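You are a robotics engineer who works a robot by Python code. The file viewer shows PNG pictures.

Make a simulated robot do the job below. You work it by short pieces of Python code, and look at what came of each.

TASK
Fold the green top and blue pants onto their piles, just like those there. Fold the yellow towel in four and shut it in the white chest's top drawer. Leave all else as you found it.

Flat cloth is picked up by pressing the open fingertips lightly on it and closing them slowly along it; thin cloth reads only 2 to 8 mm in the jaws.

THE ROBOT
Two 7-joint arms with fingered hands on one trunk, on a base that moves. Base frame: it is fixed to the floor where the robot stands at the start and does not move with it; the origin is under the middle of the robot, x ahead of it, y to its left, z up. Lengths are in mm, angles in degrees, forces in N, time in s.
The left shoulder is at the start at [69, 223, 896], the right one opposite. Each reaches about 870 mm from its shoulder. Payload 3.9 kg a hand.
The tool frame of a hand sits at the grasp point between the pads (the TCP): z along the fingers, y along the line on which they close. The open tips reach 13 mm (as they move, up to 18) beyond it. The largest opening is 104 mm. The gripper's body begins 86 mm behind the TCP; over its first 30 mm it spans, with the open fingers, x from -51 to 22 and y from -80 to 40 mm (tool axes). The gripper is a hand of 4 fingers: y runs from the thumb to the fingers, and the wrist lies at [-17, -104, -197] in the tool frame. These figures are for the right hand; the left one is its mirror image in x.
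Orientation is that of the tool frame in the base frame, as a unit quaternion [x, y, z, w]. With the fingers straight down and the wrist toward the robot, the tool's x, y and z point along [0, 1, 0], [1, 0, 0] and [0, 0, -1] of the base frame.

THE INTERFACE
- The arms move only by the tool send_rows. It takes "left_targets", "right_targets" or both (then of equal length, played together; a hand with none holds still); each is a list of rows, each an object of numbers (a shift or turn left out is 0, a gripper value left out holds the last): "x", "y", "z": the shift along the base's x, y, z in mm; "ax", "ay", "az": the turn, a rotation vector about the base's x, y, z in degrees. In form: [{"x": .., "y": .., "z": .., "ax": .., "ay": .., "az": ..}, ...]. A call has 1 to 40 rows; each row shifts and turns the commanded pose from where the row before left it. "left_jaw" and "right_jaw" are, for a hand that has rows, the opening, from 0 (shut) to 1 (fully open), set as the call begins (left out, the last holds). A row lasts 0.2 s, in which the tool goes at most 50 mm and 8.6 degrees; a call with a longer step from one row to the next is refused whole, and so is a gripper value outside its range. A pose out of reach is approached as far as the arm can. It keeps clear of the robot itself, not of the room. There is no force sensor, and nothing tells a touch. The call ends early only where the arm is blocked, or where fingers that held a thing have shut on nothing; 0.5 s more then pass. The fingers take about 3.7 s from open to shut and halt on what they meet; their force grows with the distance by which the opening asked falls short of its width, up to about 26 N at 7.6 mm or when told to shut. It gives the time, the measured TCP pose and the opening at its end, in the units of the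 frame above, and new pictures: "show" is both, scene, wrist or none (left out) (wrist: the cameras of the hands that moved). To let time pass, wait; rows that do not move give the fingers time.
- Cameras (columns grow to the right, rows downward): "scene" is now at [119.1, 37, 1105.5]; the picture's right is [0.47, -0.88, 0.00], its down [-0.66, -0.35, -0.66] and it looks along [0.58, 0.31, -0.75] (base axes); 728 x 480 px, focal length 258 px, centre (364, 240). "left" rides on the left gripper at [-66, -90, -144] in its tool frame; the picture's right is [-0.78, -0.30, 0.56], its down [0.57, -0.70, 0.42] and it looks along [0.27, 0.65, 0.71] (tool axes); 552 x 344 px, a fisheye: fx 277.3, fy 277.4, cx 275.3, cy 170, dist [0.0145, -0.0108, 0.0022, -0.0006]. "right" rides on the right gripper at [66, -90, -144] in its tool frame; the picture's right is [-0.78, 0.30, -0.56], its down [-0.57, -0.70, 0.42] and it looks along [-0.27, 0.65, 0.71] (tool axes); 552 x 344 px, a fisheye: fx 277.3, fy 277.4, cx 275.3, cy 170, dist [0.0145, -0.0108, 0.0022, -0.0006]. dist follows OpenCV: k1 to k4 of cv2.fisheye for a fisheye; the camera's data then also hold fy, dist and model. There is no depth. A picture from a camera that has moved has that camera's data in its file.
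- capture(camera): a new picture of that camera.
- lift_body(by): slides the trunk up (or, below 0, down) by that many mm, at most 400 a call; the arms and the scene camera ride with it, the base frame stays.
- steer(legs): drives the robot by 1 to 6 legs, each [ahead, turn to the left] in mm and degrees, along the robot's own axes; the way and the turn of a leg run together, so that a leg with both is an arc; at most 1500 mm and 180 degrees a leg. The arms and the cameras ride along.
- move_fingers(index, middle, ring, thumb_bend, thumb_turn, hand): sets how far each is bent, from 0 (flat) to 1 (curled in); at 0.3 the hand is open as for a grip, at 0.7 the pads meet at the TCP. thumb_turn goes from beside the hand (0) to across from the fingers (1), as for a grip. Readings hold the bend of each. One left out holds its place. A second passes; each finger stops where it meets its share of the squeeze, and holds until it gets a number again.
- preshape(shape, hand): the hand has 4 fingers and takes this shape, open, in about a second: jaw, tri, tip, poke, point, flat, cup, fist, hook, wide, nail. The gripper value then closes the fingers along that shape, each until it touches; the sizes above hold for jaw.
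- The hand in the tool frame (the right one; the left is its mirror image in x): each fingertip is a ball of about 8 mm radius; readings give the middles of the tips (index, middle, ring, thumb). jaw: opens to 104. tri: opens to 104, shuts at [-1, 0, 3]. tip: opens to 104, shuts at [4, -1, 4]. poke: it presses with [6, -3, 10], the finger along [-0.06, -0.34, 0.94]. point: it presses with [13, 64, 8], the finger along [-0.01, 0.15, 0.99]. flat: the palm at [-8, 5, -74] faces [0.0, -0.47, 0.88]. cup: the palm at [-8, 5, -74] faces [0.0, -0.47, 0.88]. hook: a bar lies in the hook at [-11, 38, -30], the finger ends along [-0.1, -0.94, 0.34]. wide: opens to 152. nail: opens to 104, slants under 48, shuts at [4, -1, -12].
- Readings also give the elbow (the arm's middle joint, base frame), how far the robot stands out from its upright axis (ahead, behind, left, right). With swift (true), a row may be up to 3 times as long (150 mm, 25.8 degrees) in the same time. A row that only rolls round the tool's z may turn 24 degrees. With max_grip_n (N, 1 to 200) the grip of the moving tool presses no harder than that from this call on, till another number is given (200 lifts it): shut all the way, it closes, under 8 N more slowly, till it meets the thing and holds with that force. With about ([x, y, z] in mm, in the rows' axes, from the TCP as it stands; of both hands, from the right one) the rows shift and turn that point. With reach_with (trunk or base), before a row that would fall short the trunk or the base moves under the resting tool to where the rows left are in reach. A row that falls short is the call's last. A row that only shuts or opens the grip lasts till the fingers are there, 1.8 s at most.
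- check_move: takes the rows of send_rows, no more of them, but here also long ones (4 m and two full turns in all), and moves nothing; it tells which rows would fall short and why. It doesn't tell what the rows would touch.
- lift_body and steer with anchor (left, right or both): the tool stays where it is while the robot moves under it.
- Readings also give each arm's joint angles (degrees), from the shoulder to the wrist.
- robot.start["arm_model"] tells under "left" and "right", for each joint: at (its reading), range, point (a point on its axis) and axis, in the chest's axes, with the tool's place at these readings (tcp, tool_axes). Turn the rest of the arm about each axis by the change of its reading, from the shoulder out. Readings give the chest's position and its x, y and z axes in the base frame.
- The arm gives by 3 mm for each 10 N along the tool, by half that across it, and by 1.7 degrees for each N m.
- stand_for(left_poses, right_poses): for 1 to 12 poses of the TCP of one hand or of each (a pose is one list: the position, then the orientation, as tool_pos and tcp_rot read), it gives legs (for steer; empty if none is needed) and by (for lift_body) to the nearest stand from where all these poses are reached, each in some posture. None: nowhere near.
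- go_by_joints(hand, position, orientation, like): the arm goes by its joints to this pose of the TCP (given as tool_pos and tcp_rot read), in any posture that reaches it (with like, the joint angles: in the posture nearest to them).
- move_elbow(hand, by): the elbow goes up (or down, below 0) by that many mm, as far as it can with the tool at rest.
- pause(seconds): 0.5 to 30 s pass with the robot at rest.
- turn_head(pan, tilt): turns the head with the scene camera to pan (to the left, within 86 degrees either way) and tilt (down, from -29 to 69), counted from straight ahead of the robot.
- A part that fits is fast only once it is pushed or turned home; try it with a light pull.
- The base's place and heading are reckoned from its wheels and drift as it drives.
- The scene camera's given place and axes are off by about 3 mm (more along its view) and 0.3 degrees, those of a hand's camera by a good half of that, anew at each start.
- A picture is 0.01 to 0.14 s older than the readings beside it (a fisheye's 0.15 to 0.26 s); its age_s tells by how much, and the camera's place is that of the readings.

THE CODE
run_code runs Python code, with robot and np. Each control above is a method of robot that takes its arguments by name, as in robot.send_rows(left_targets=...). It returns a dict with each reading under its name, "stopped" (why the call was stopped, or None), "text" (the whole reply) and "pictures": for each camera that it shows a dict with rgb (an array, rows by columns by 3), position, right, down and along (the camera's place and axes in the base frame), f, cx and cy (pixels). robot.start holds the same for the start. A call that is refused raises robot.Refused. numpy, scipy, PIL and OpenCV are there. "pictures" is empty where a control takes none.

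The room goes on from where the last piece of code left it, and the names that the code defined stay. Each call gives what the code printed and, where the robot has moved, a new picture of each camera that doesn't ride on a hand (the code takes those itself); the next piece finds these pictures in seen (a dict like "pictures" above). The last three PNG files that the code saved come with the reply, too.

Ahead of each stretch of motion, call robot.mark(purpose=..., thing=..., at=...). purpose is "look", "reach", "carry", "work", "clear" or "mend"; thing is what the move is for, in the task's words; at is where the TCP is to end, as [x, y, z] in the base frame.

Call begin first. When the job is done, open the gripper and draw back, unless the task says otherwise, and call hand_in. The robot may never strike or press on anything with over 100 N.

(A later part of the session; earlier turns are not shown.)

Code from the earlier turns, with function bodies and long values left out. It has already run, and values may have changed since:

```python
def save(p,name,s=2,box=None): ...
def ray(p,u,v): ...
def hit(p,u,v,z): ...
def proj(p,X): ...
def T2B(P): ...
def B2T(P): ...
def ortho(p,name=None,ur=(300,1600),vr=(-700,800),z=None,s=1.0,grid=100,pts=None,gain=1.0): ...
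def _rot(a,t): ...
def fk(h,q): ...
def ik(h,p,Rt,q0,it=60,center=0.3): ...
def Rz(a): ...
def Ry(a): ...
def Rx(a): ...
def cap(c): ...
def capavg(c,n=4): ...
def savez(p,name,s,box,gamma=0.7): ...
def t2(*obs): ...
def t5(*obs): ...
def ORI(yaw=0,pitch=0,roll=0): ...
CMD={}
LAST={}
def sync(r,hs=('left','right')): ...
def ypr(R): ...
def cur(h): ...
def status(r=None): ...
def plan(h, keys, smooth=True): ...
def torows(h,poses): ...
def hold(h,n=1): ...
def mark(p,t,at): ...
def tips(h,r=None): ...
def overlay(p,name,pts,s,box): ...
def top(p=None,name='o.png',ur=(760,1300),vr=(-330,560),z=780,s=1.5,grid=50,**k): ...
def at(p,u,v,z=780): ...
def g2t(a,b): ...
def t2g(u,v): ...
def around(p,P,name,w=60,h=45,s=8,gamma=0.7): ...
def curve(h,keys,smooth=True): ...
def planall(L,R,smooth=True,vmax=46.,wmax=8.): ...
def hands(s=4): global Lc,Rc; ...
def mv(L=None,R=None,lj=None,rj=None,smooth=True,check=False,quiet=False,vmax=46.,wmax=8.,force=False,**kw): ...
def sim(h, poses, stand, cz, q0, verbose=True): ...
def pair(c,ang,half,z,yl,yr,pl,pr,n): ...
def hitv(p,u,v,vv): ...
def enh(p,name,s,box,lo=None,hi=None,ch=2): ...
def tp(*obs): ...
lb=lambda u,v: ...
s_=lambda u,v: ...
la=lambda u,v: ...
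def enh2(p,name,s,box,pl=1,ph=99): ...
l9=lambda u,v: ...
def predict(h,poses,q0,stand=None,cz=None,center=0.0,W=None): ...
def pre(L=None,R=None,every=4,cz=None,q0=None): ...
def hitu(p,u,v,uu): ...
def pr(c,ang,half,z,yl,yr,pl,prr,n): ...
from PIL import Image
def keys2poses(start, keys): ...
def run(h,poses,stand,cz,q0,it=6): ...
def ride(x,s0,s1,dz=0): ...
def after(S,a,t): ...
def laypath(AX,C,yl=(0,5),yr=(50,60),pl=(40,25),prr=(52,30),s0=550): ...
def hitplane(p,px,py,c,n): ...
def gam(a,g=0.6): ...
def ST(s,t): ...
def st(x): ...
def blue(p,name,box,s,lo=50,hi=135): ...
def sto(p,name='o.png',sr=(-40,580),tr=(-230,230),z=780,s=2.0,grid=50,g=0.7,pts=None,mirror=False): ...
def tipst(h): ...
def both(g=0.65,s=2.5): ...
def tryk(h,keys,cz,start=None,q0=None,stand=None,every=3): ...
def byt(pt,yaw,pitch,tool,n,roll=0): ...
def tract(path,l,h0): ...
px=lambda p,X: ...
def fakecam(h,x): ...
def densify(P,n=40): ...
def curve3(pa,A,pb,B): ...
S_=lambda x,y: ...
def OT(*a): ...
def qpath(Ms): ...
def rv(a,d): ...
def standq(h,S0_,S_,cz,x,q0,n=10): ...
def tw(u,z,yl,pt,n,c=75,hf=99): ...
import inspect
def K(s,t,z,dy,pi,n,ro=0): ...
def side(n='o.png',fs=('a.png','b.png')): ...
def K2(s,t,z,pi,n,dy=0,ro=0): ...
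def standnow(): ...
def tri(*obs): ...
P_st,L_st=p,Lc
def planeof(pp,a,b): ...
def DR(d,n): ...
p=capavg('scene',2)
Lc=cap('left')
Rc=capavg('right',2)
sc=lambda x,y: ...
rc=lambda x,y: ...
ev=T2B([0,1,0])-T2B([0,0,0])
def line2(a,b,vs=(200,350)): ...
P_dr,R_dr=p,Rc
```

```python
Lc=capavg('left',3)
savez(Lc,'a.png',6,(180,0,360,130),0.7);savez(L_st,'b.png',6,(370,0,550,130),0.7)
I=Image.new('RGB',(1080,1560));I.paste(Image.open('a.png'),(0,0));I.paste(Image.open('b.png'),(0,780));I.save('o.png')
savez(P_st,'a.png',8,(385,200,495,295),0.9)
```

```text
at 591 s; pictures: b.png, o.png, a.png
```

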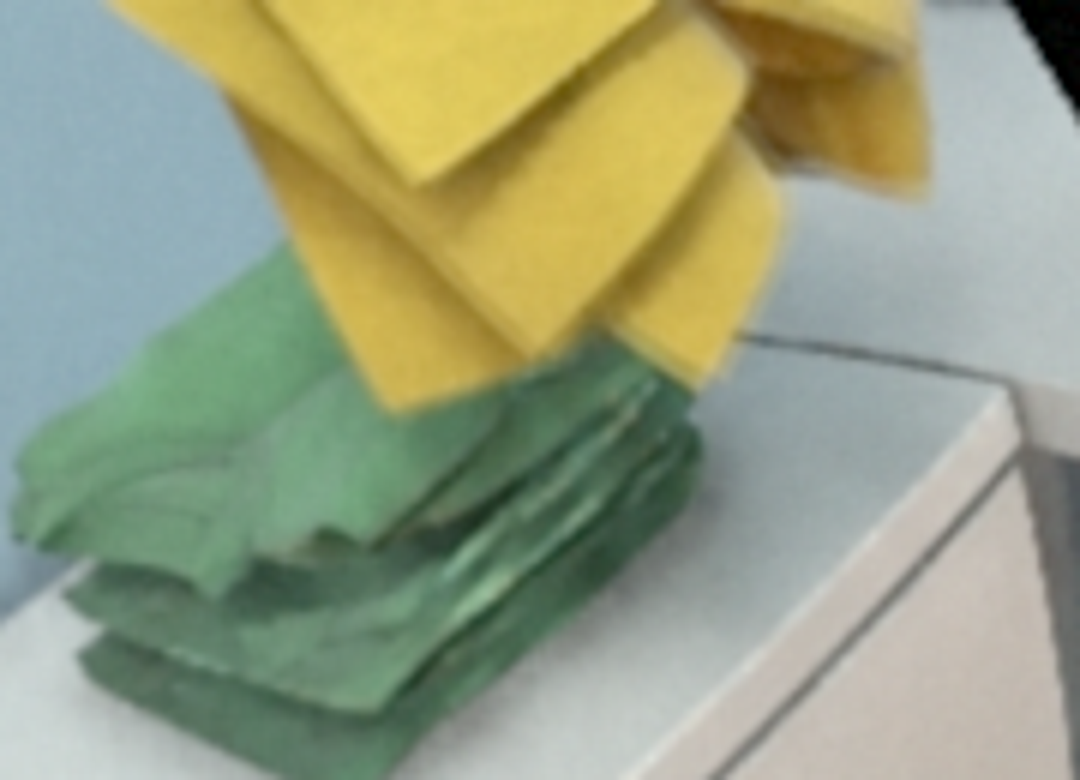

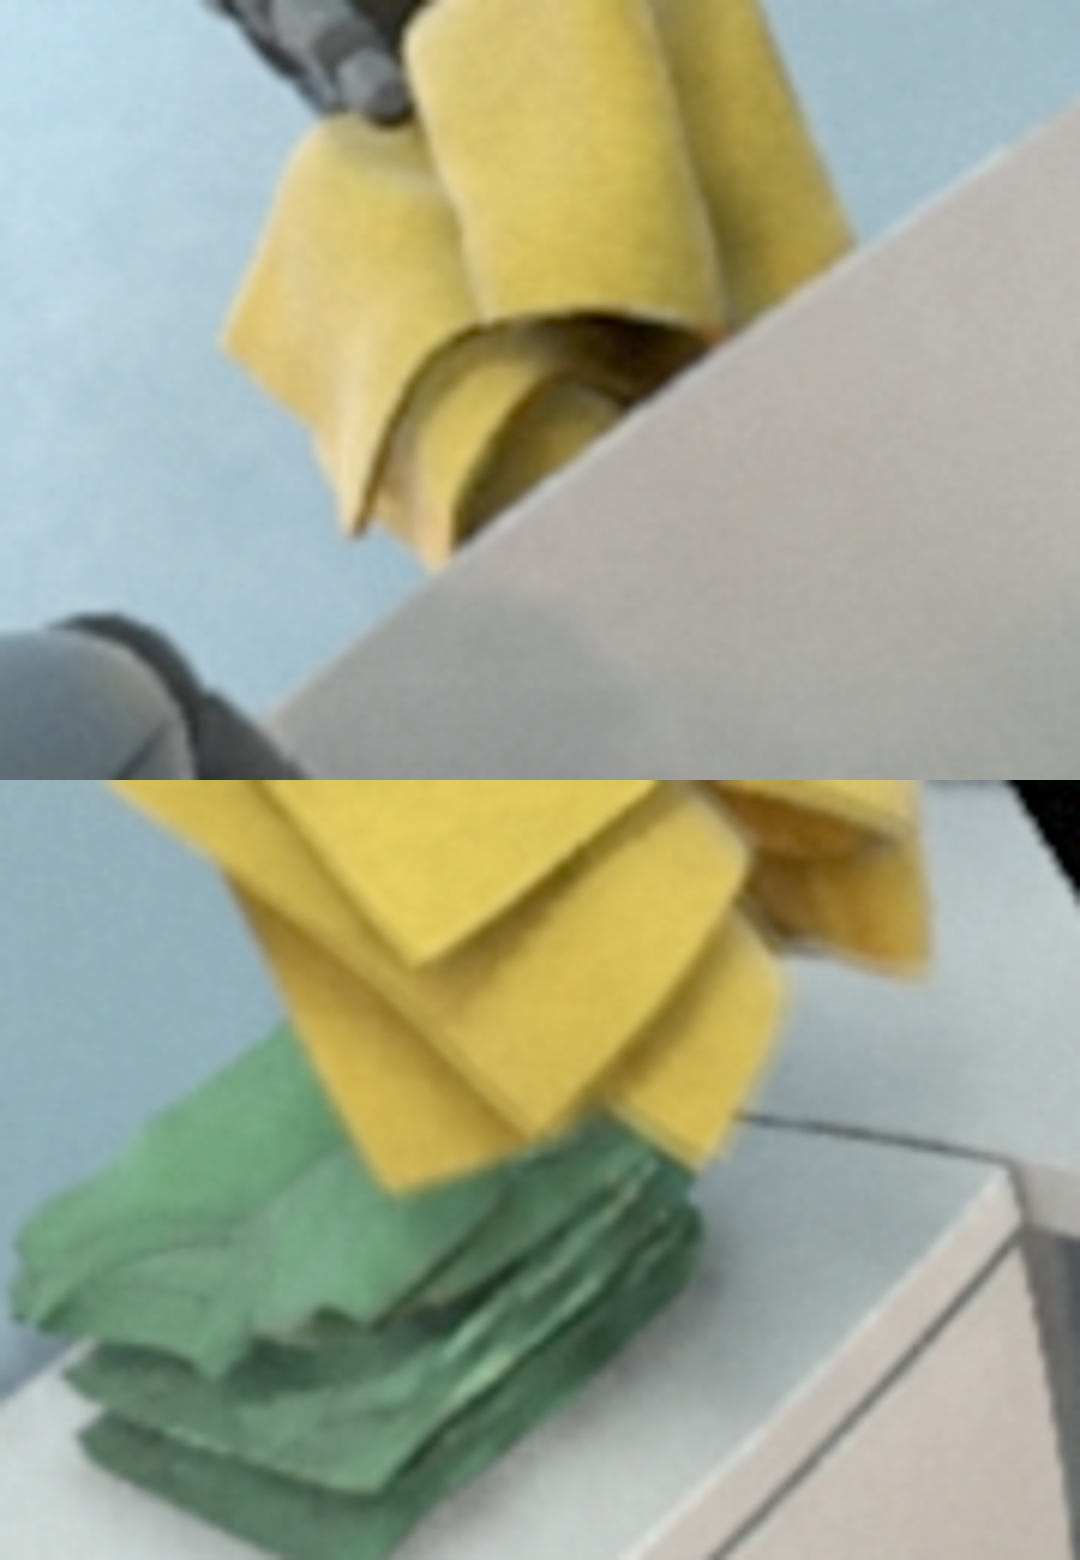

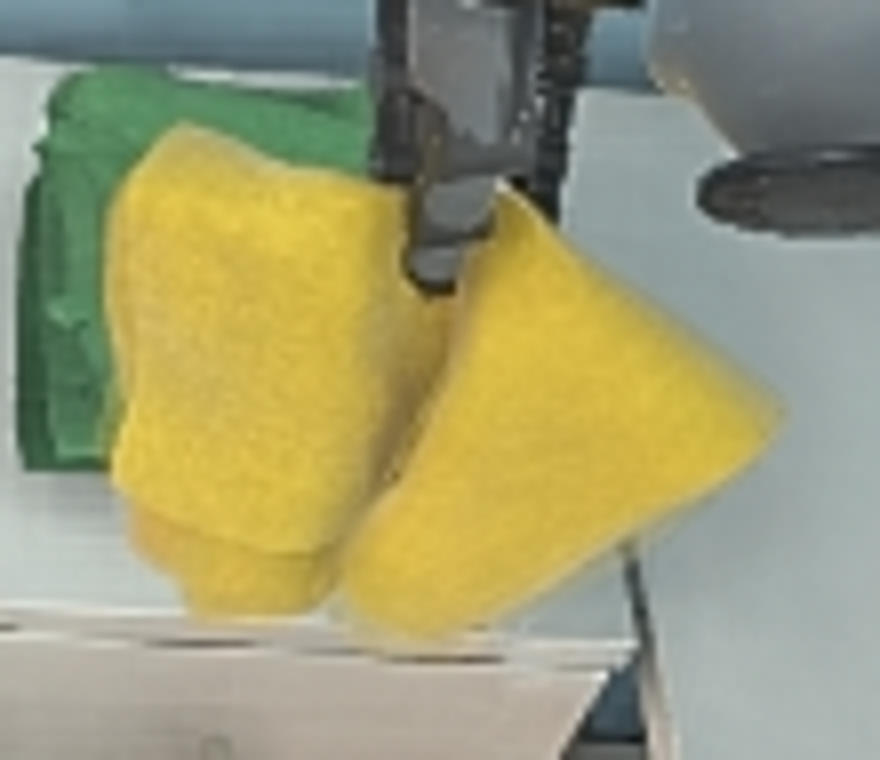

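```python
def shifted(pp,dz): q=dict(pp);q['position']=list(np.array(pp['position'])+[0,0,dz]);return q
def tri(*obs):
    A=np.zeros((3,3));b=np.zeros(3);Ls=[]
    for pp,x,y in obs:
        o=np.array(pp['position'],float);d=ray(pp,x,y);d=np.array(d,float).ravel()[-3:];d/=np.linalg.norm(d)
        M=np.eye(3)-np.outer(d,d);A+=M;b+=M@o;Ls.append((M,o))
    X=np.linalg.solve(A,b);return B2T(X),round(max(np.linalg.norm(M@(X-o)) for M,o in Ls),1)
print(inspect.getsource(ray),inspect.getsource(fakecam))
Ls_=shifted(L_st,-100);Lh=fakecam('left',(593.5,298.4,701.8,89.9,55.3,0.1))
T=np.array(cur('right')[:3]);print(T)
for n,a,b in [('c1',(445,208),(422,183)),('c2',(513,258),(532,355)),('c3',(577,263),(700,390)),('c4',(612,320),(398,412)),('rightwing',(855,110),(925,195)),('left tip',(400,90),None)]:
    if b: X,e=tri((Lh,a[0]/2.5,a[1]/2.5),(Ls_,370+b[0]/6,b[1]/6));print(n,np.round(X-T),e)
X,e=tri((Lc,180+490/6,320/6),(P_dr,280+600/4,170+435/4));print('right wing front',np.round(X-T),e)
X,e=tri((Lc,180+222/6,340/6),(Lh,400/2.5,90/2.5));print('left tip',np.round(X-T),e)
```

```text
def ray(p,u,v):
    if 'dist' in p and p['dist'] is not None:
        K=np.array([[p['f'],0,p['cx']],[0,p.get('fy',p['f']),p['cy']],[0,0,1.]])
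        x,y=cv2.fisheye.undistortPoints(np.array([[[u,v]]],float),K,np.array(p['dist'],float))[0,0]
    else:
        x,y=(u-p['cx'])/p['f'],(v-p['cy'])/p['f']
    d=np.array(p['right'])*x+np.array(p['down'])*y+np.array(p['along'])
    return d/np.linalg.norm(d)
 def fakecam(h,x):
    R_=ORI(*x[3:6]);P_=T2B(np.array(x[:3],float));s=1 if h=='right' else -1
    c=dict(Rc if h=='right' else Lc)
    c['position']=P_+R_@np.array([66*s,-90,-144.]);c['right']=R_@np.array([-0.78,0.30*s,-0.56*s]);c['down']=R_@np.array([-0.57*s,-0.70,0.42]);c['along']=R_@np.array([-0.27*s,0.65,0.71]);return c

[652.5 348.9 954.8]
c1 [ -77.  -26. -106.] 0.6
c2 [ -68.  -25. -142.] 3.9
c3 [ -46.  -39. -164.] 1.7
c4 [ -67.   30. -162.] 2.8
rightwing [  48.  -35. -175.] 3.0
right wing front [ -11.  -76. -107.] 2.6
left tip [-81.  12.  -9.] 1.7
at 591 s; pictures: none, as the robot has not moved
```

```python
SN=standnow();print(SN)
Ra=[(668,285,955,120,-12,0,4),(686,262,890,168,-14,0,6),(694,262,800,178.5,-18,0,3),(700,264,772,178.5,-20,0,2)]
Rb=[(655,270,745,178.5,-22,0,3),(590,282,690,178.5,-22,-3,4),(535,288,645,178.5,-20,-5,3),(492,288,622,178.5,-16,-5,3)]
tryk('right',Ra+Rb,1183,stand=SN,every=3)
mv(None,Ra+Rb,check=True)
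```

```text
[ 503.1 -164.9   84.8]
right 0 [656. 333. 955.  98. -12.  -0.] q [ 117.   67. -125.  130.   70.  -43.   79.] e 0 elbow [ 913.   78. 1348.]
right 3 [668. 285. 955. 120. -12.   0.] q [ 120.   76. -130.  137.   72.  -35.   53.] e 0 elbow [ 942.   40. 1347.]
right 6 [677. 274. 922. 144. -13.   0.] q [ 118.   73. -132.  134.   87.  -27.   16.] e 0 elbow [ 937.   52. 1344.]
right 9 [686. 262. 890. 168. -14.   0.] q [ 111.   71. -126.  129.  106.  -30.  -24.] e 0 elbow [ 936.   69. 1324.]
right 12 [694. 262. 800. 178. -18.   0.] q [ 101.   59. -128.  121.   99.  -25.  -30.] e 0 elbow [ 908.  119. 1281.]
right 15 [685. 266. 763. 178. -21.   0.] q [  98.   51. -130.  116.   92.  -22.  -22.] e 0 elbow [ 882.  145. 1262.]
right 18 [639. 273. 731. 178. -22.  -1.] q [  95.   41. -130.  110.   83.  -21.   -9.] e 0 elbow [ 840.  172. 1235.]
right 21 [590. 282. 690. 178. -22.  -3.] q [  88.   31. -128.  101.   73.  -20.    1.] e 0 elbow [ 805.  186. 1190.]
right 24 [535. 288. 645. 178. -20.  -5.] q [  80.   21. -126.   89.   68.  -20.    5.] e 0 elbow [ 769.  186. 1136.]
right 27 [492. 288. 622. 178. -16.  -5.] q [  76.   15. -124.   81.   69.  -17.    4.] e 0 elbow [ 744.  180. 1106.]
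right 27 [492. 288. 622. 178. -16.  -5.] q [  76.   15. -124.   81.   69.  -17.    4.] e 0 elbow [ 744.  180. 1106.]
rows 29 | every row is in reach
at 591 s; pictures: scene
```

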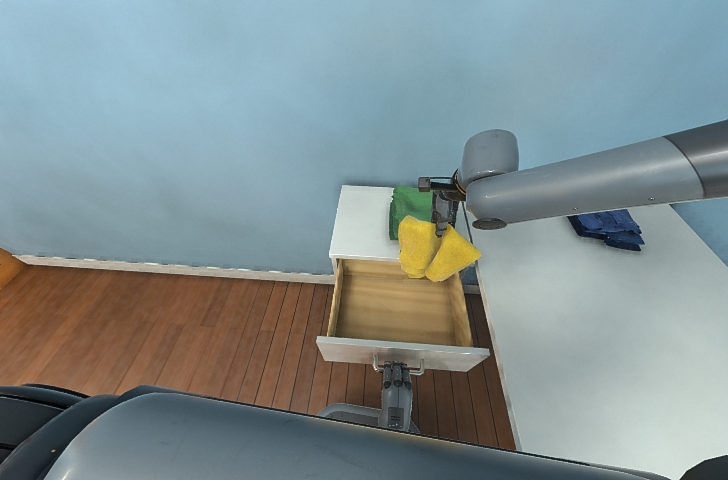

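```python
Ra=[(662,285,955,120,-12,0,4),(672,260,890,168,-13,0,6),(676,260,810,178.5,-15,0,3),(692,264,772,178.5,-18,0,3)]
mark('carry','yellow towel',(500,288,618))
mv(None,Ra)
p=cap('scene');Rc=cap('right')
savez(Rc,'h.png',2.5,(0,0,552,344),0.8);savez(p,'s.png',5,(300,190,520,390),0.9)
```

```text
left pos [586.  112.3 661.1] ypr [88.3 54.9 -0. ] dcmd [ 0.6  0.3 -1.9] w 0.2 elbow [ 291.1 -124.9  896. ] 
     q [ -11.    4.  -74.   54. -109.  -86.  133.] tips [[-6.6, 8.2, 3.5], [10.9, 4.2, 2.2], [30.1, 7.6, 0.2], [-0.7, 0.4, -0.1]]
right pos [691.6 264.  772.5] ypr [178.6 -18.    0.2] dcmd [-0.4 -0.   0.5] w 0.0 elbow [ 906.4  127.5 1257.1] 
     q [  95.   57. -126.  118.   95.  -25.  -28.] tips [[6.6, 3.6, 3.0], [-10.7, 2.0, 4.8], [-29.2, -4.1, -2.0], [5.8, -17.9, 4.4]]
t 595.2 stopped None chest [ 503.  -164.6 1183. ]
at 596 s; pictures: scene, h.png, s.png
```

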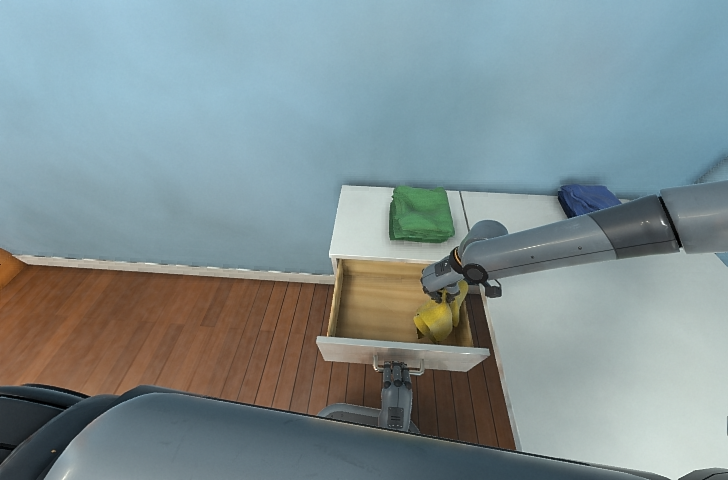

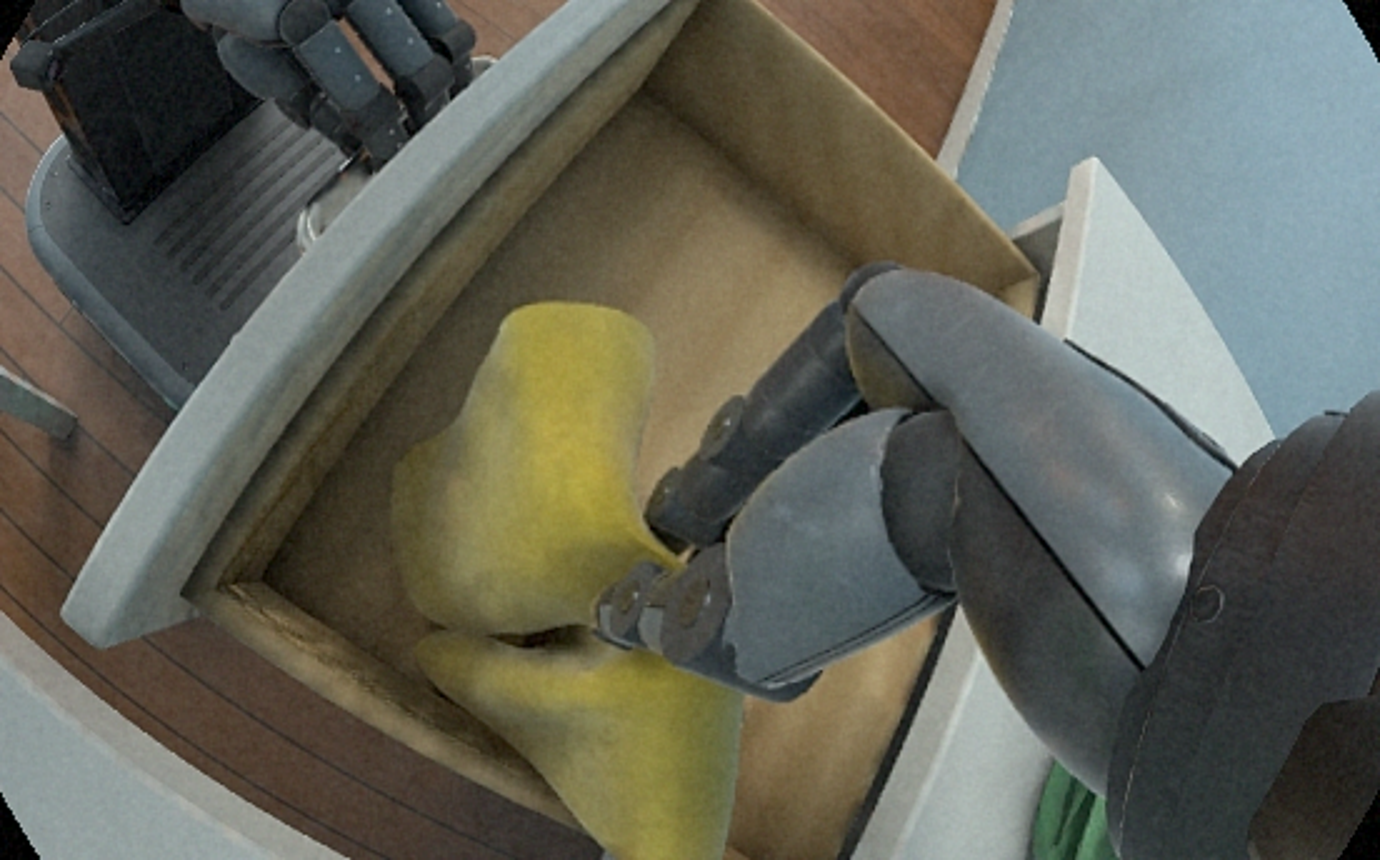

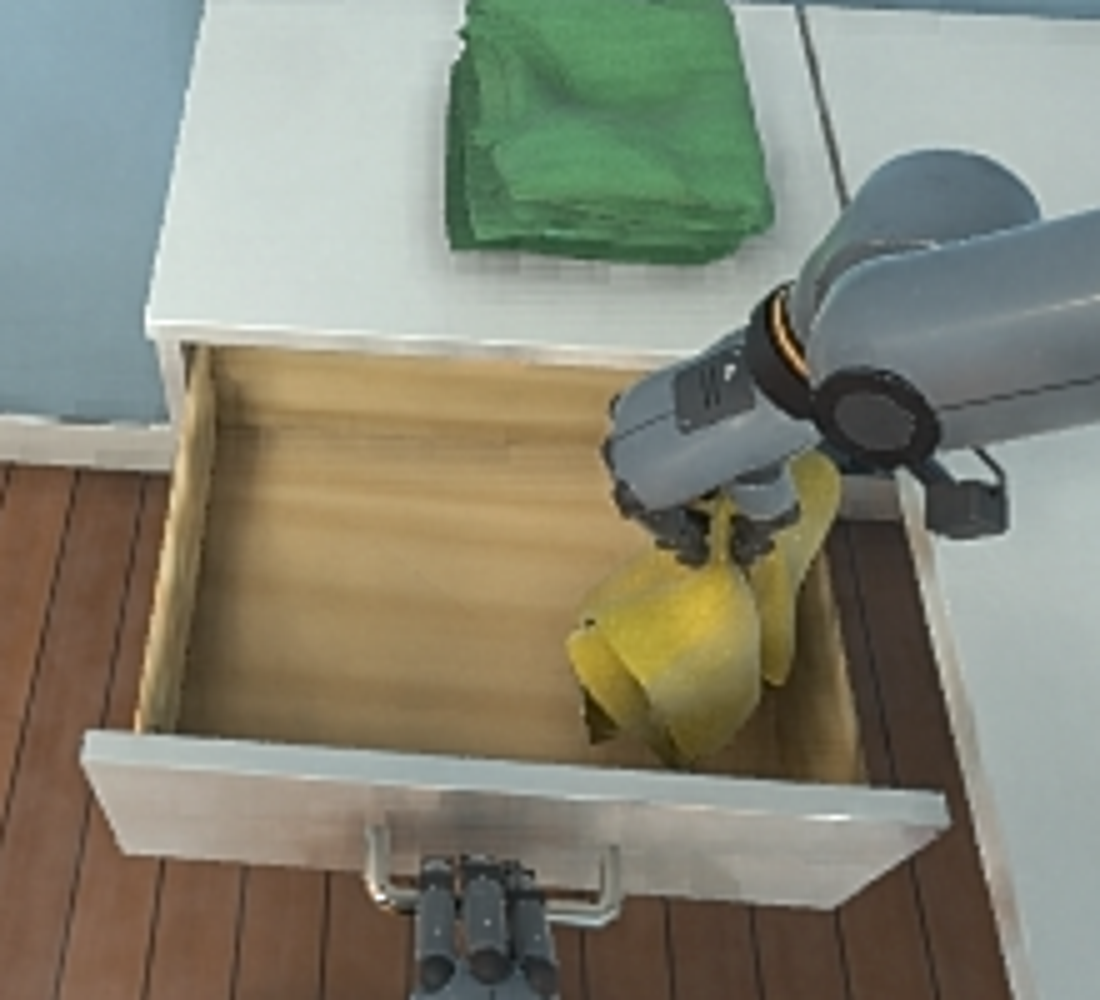

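```python
mv(None,[(640,273,755,184,-22,0,4),(575,283,718,188,-24,-2,5)])
p=cap('scene');Rc=cap('right')
savez(Rc,'h.png',2.5,(0,0,552,344),0.8);savez(p,'s.png',6,(320,220,500,370),0.8)
```

```text
left pos [586.3 112.4 661.2] ypr [88.3 55.   0.1] dcmd [ 0.9  0.4 -1.8] w 0.0 elbow [ 290.2 -125.3  895. ] 
     q [ -11.    4.  -74.   54. -109.  -85.  133.] tips [[-6.6, 8.2, 3.5], [10.9, 4.2, 2.2], [29.9, 6.6, 1.1], [0.2, -0.2, 0.0]]
right pos [574.4 283.7 718.5] ypr [-172.2  -23.8   -2.2] dcmd [-0.6  0.7  0.5] w 0.0 elbow [ 799.   186.8 1203.1] 
     q [  91.   31. -123.  103.   84.  -28.  -15.] tips [[6.6, 3.6, 3.0], [-11.3, 1.6, 5.7], [-29.2, -4.1, -2.0], [6.7, -18.9, 3.9]]
t 598.9 stopped None chest [ 502.9 -164.3 1181.9]
at 599 s; pictures: scene, h.png, s.png
```

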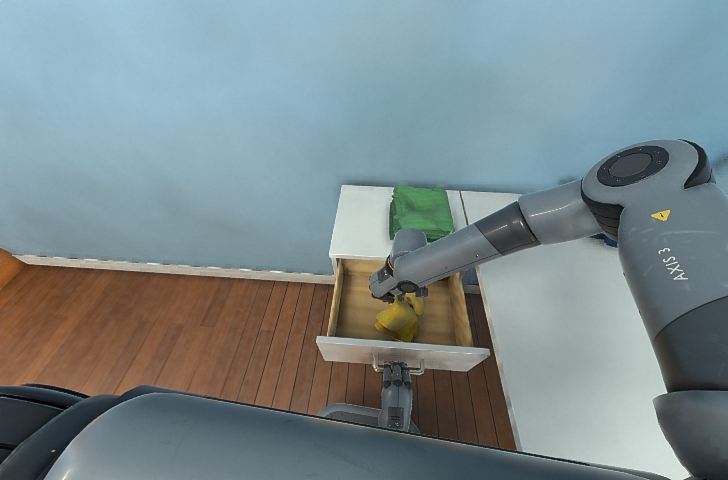

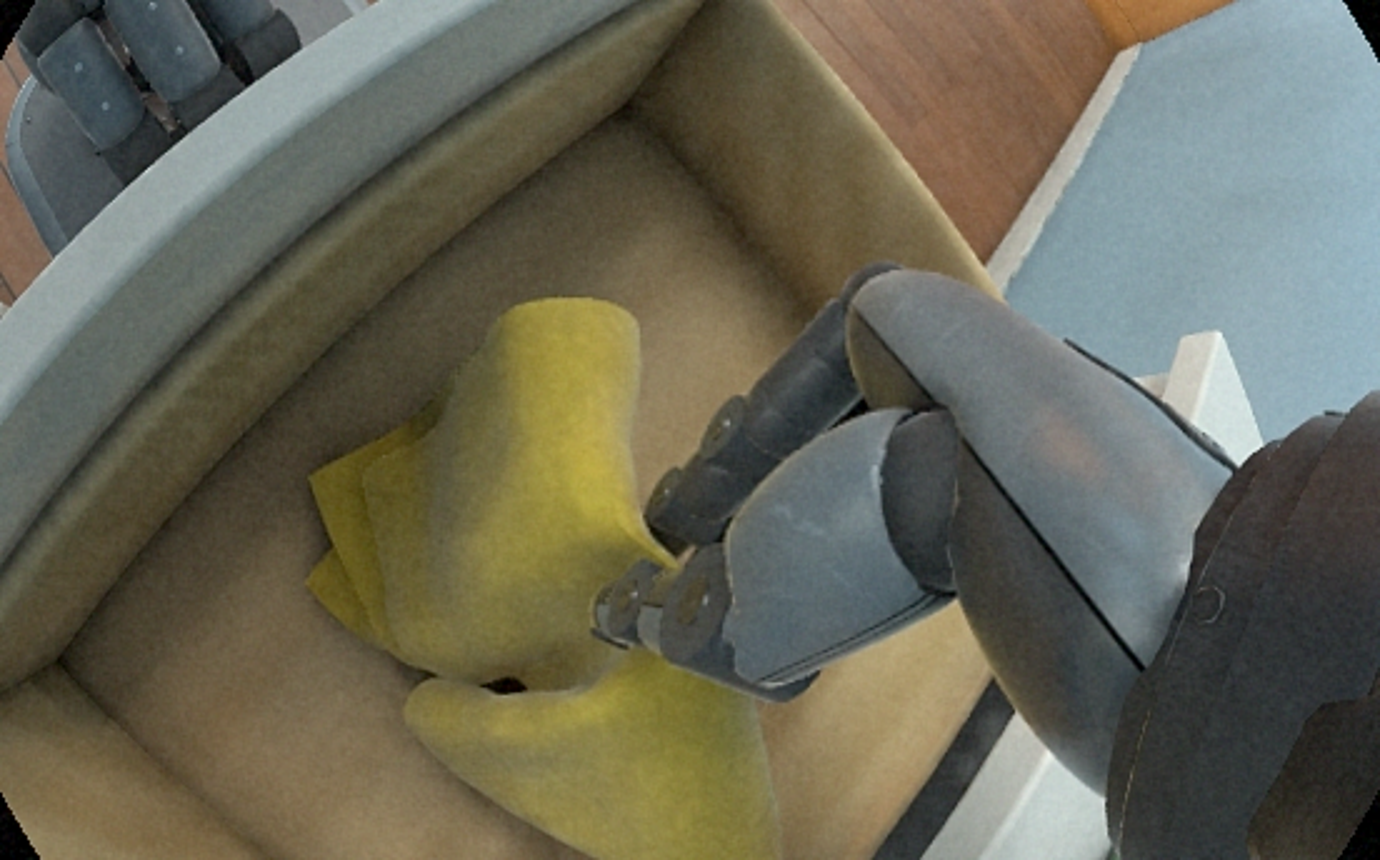

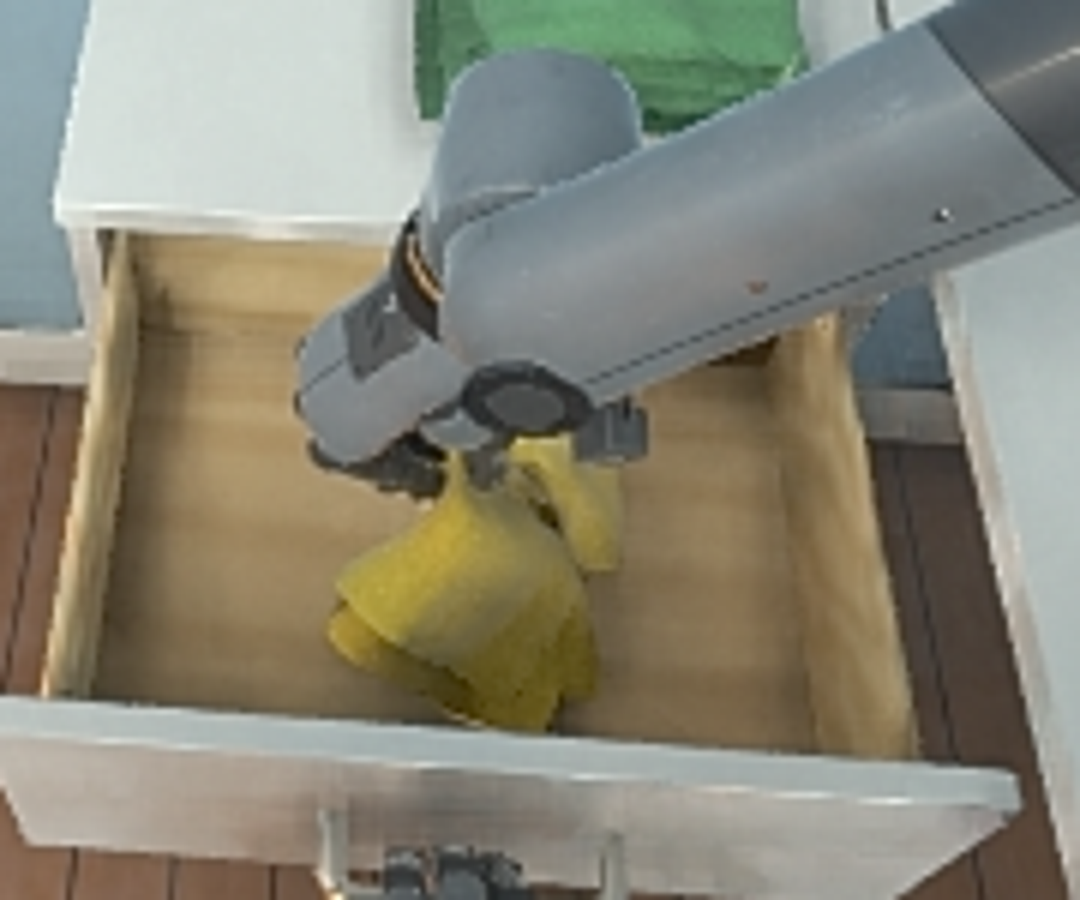

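```python
mv(None,[(520,289,668,185,-22,-4,4),(488,290,630,182,-14,-5,4)])
p=cap('scene');Rc=cap('right')
savez(Rc,'h.png',2.5,(0,0,552,344),0.7);savez(p,'s.png',6,(320,220,500,370),0.8)
```

```text
left pos [586.1 112.4 661.2] ypr [88.2 55.   0. ] dcmd [ 0.7  0.4 -1.8] w 0.0 elbow [ 291.3 -125.   896.9] 
     q [ -11.    4.  -74.   54. -109.  -86.  133.] tips [[-6.6, 8.2, 3.5], [10.9, 4.2, 2.2], [29.9, 6.6, 1.1], [-1.3, 0.5, 0.0]]
right pos [488.2 290.6 631.2] ypr [-177.8  -14.2   -4.9] dcmd [0.2 0.6 1.2] w 0.0 elbow [ 751.4  180.1 1108.1] 
     q [  76.   17. -121.   82.   76.  -18.   -8.] tips [[7.2, 4.6, 4.9], [-9.9, 2.5, 5.8], [-29.2, -4.1, -2.0], [6.7, -16.8, 3.9]]
t 601.2 stopped None chest [ 502.8 -164.3 1183.6]
at 601 s; pictures: scene, h.png, s.png
```

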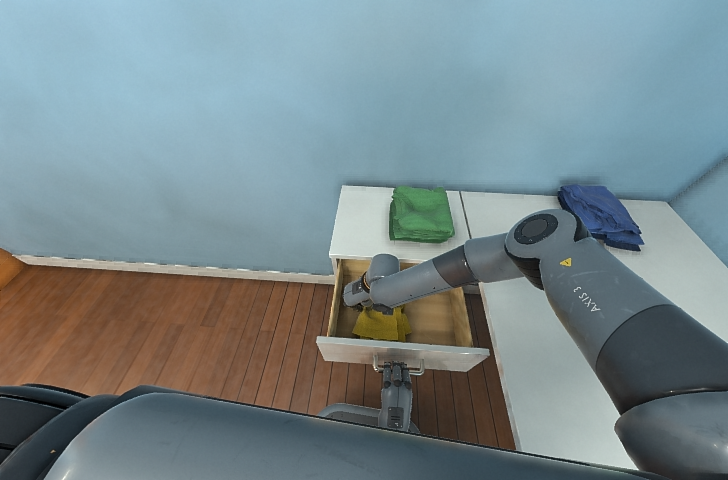

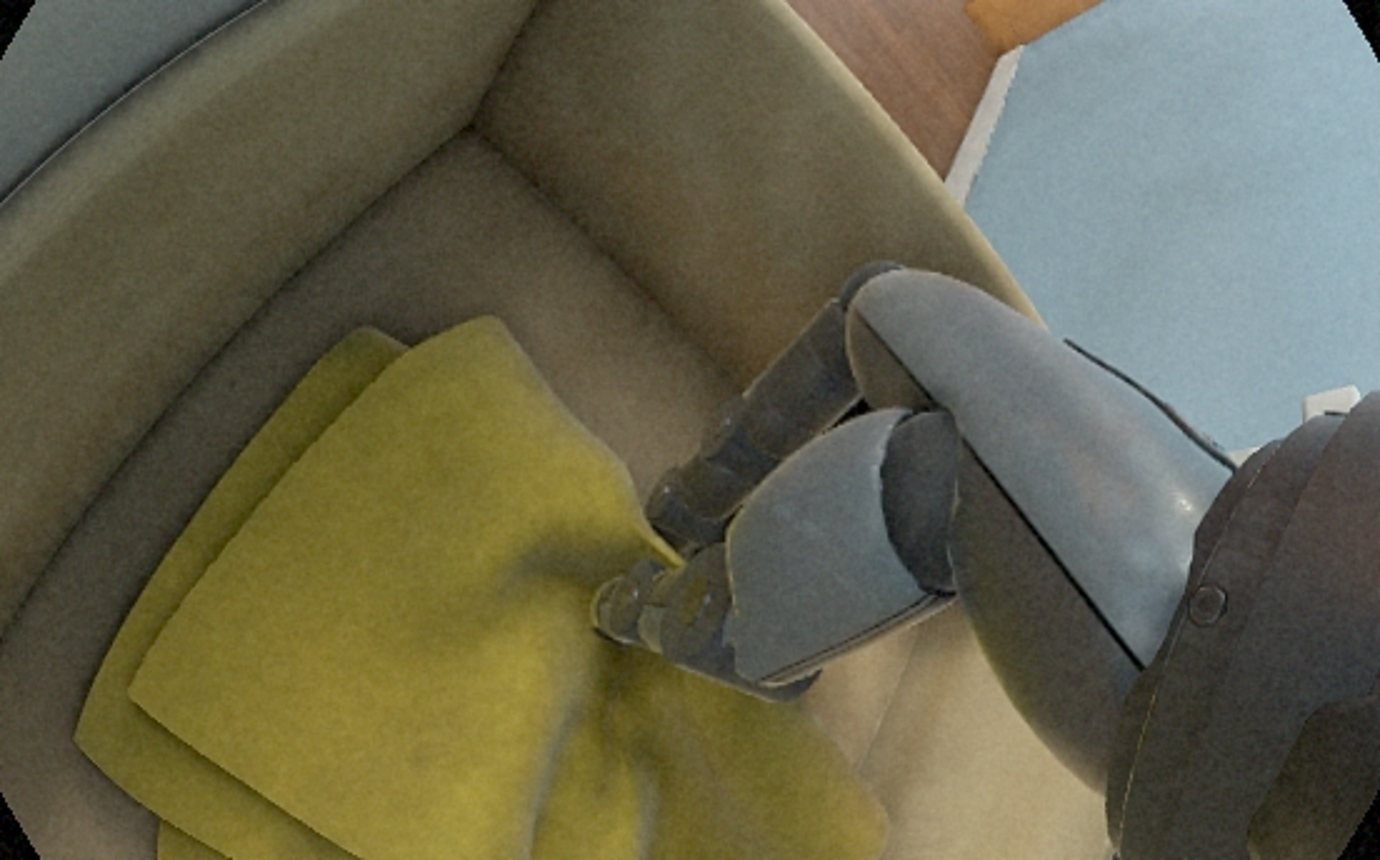

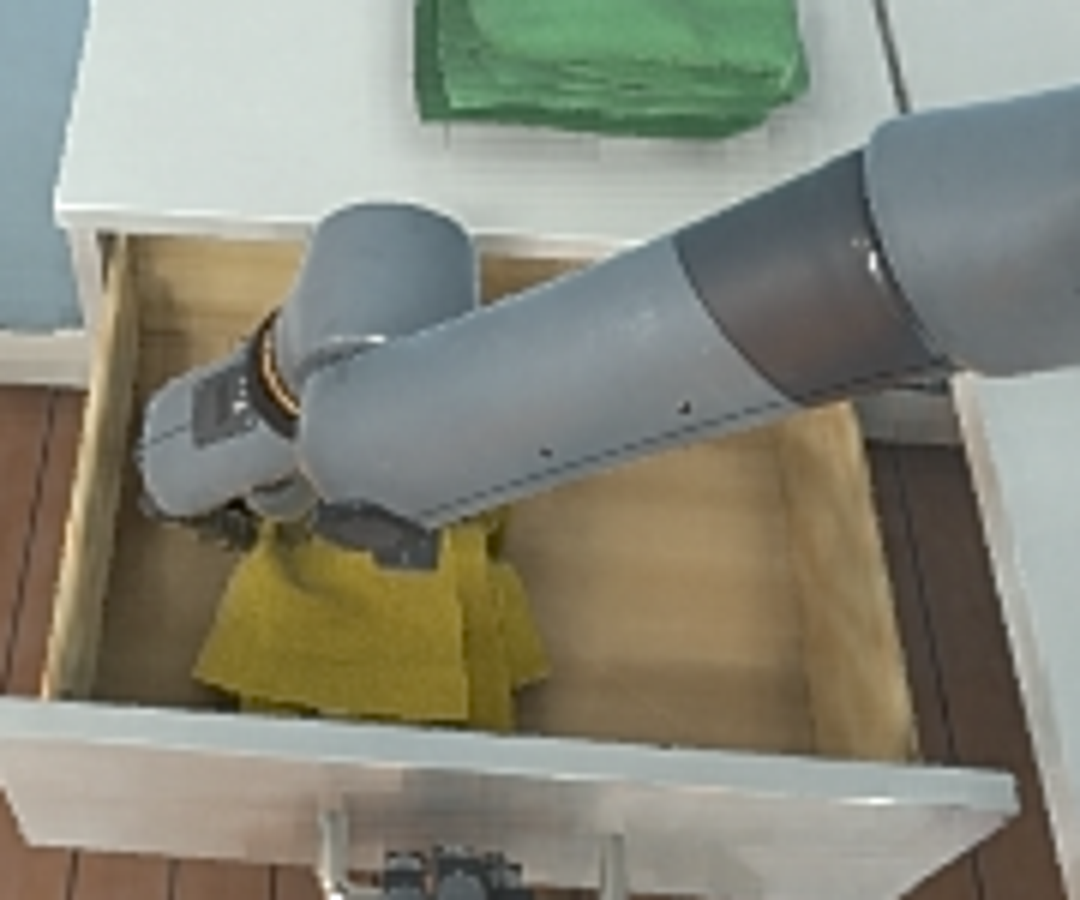

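```python
print('floor corner',tri((Rc,470/2.5,128/2.5),(R_dr,47/2.5,612/2.5)),tri((Rc,470/2.5,128/2.5),(fakecam('right',(574.4,283.7,718.5,187.8,-23.8,-2.2)),626/2.5,106/2.5)))
def dor(pp,name,z=600,s=3,g=0.6,pts=None):
    q=dict(pp);q['rgb']=gam(pp['rgb'],g)
    ortho(q,name,ur=(390,780),vr=(150,430),z=z,s=s,grid=20,pts=pts)
dor(Rc,'a.png');dor(p,'b.png');side()
```

```text
floor corner (array([405.1, 165.4, 593. ]), np.float64(1.1)) (array([421.2, 170.6, 618.4]), np.float64(1.6))
at 601 s; pictures: a.png, b.png, o.png
```

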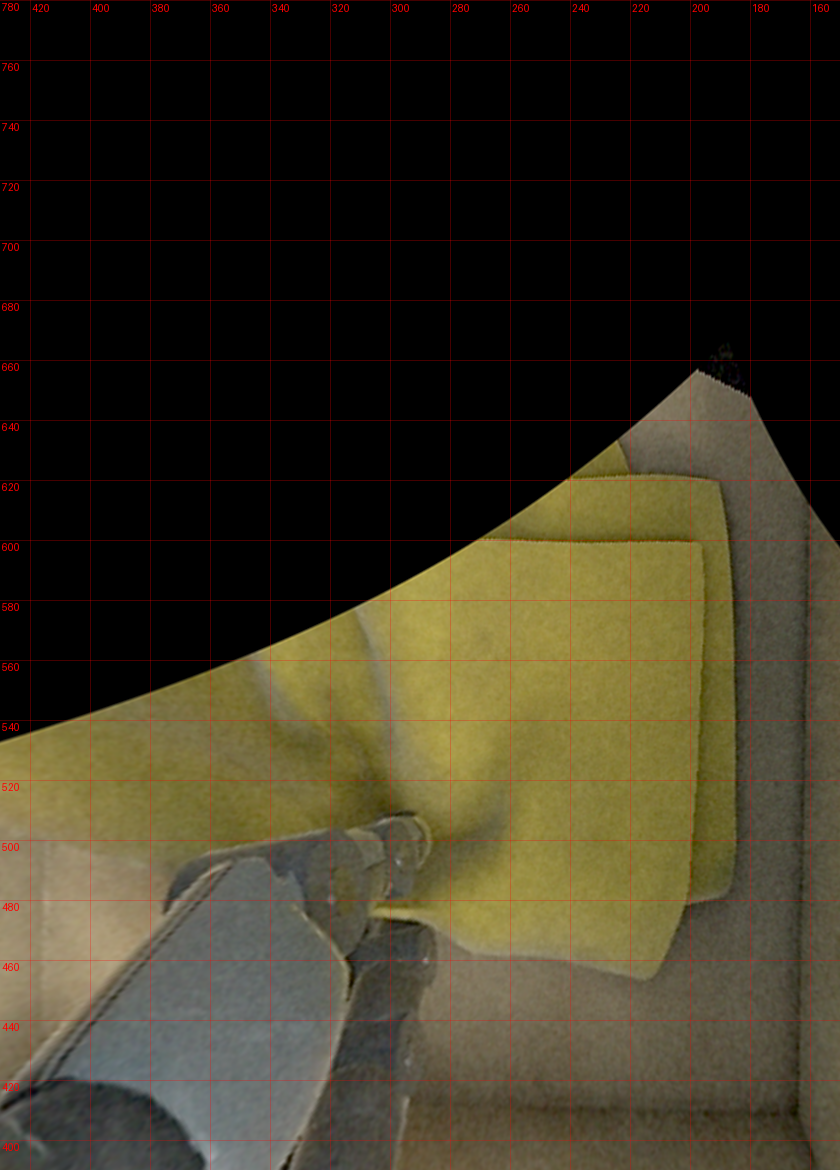

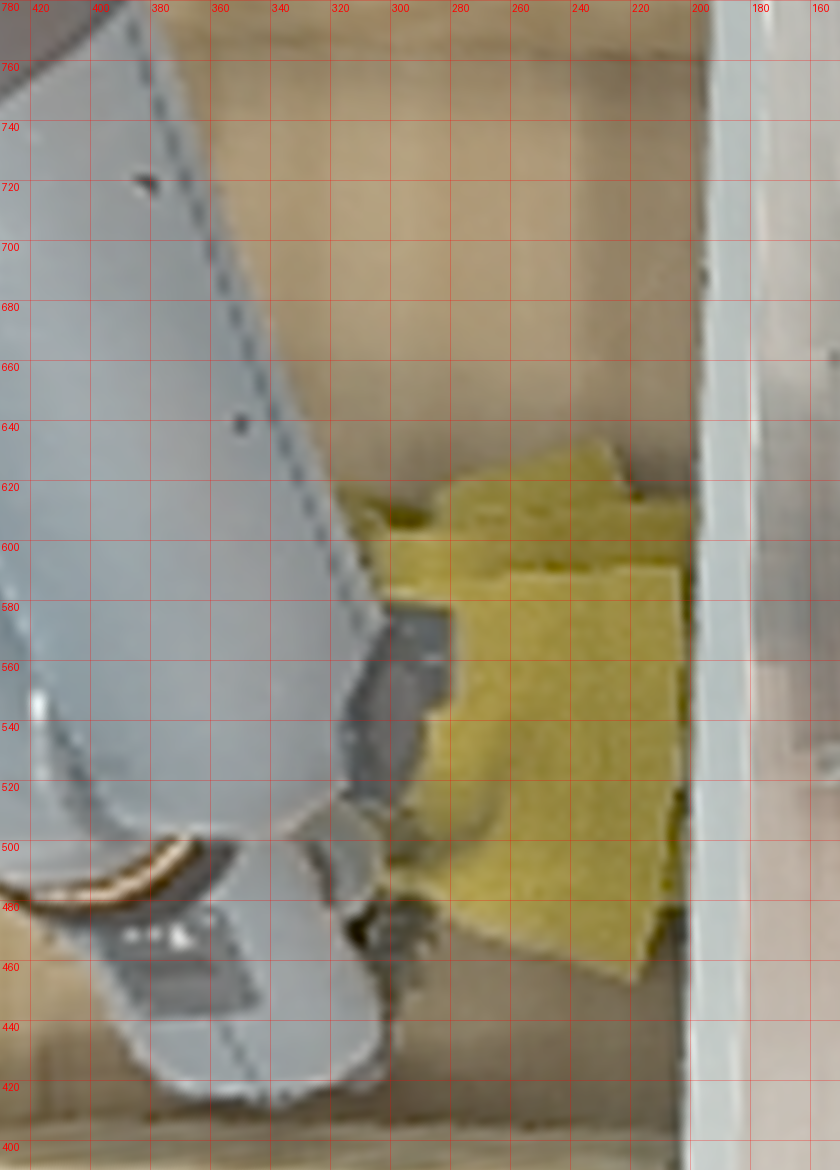

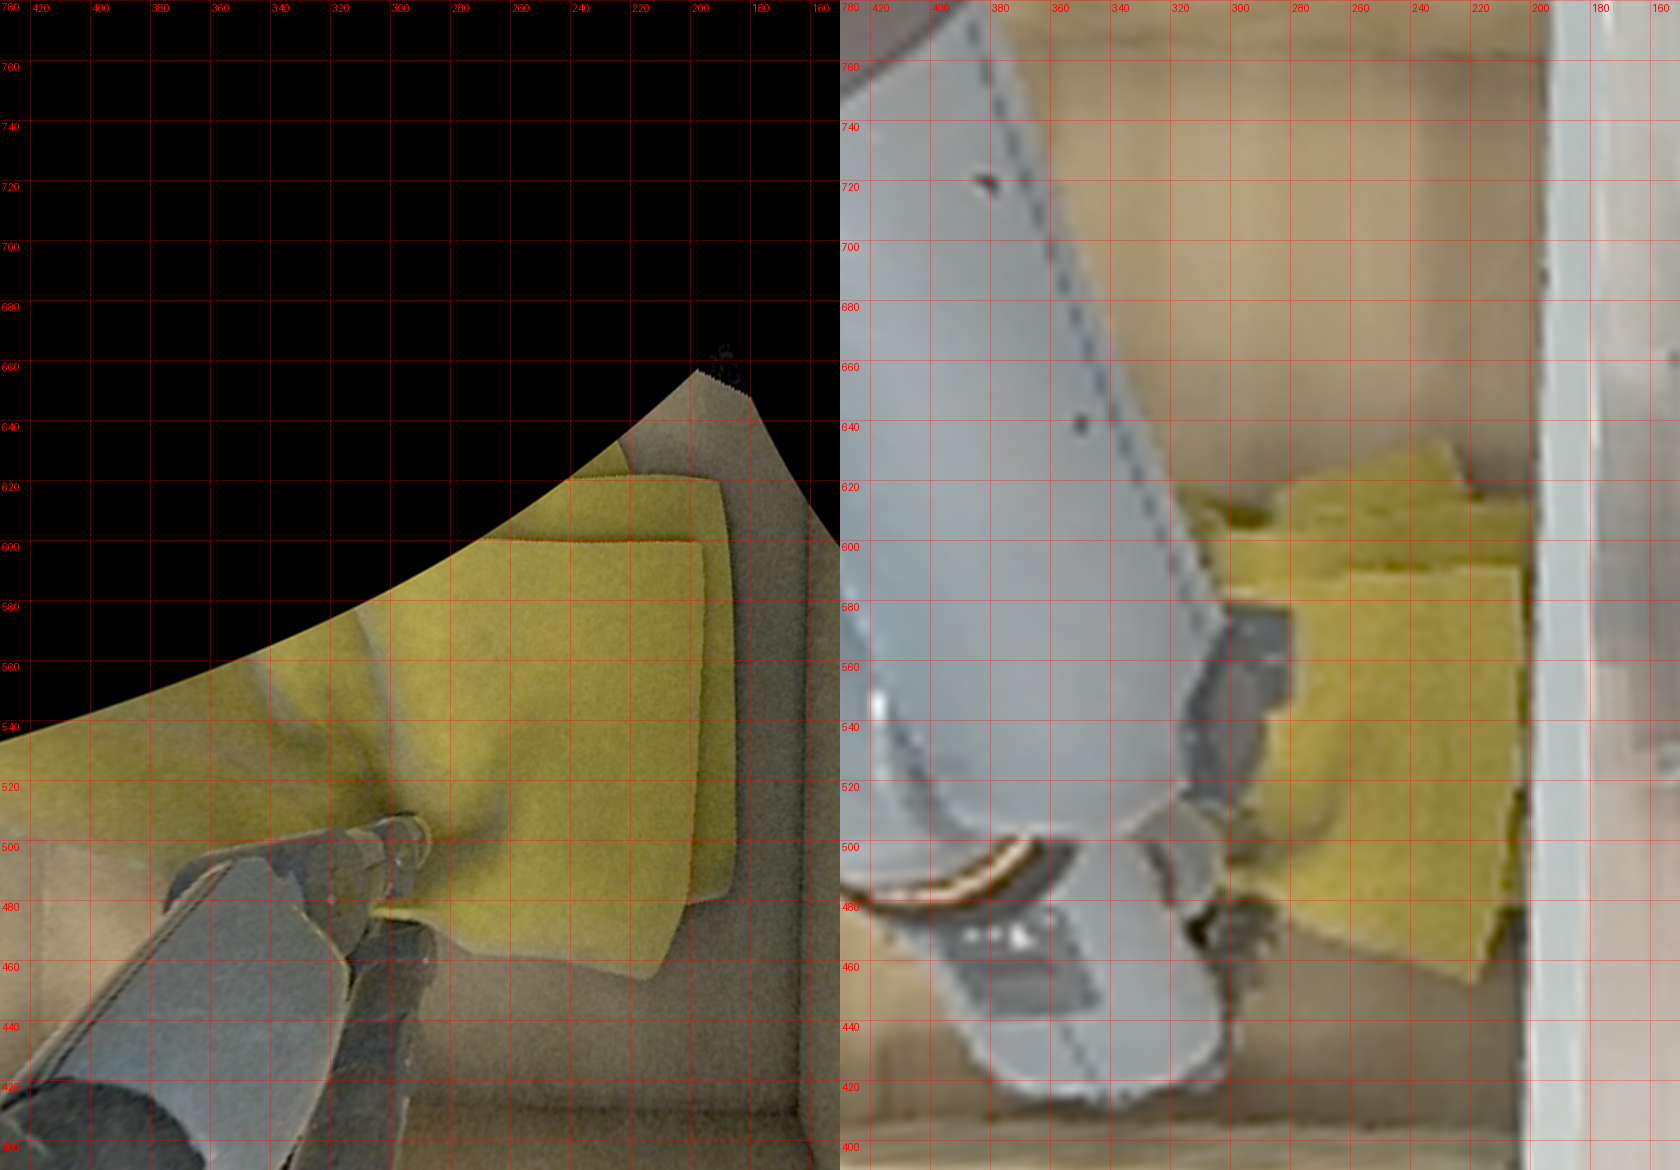

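```python
mv(None,[(500,291,621,181,-15,-4,2),(516,291,617,180,-16,-3,3)])
p=cap('scene');Rc=cap('right')
dor(Rc,'a.png');dor(p,'b.png');side();savez(Rc,'h.png',2.5,(0,0,552,344),0.7)
```

```text
left pos [586.1 112.4 661.2] ypr [88.4 55.  -0.1] dcmd [ 0.7  0.4 -1.8] w 0.0 elbow [ 291.3 -125.   896.9] 
     q [ -11.    4.  -74.   54. -109.  -86.  133.] tips [[-6.6, 8.2, 3.5], [10.9, 4.2, 2.2], [29.9, 6.6, 1.1], [-1.3, 0.5, 0.0]]
right pos [513.6 291.1 620.1] ypr [-180.   -15.9   -2.8] dcmd [-2.4  0.1  3.1] w 0.0 elbow [ 754.9  179.5 1106.8] 
     q [  76.   17. -123.   80.   82.  -18.  -11.] tips [[7.2, 4.6, 4.9], [-9.9, 2.5, 5.8], [-29.2, -4.1, -2.0], [7.2, -17.7, 3.9]]
t 602.7 stopped None chest [ 502.7 -165.  1183.1]
at 603 s; pictures: scene, b.png, o.png, h.png
```

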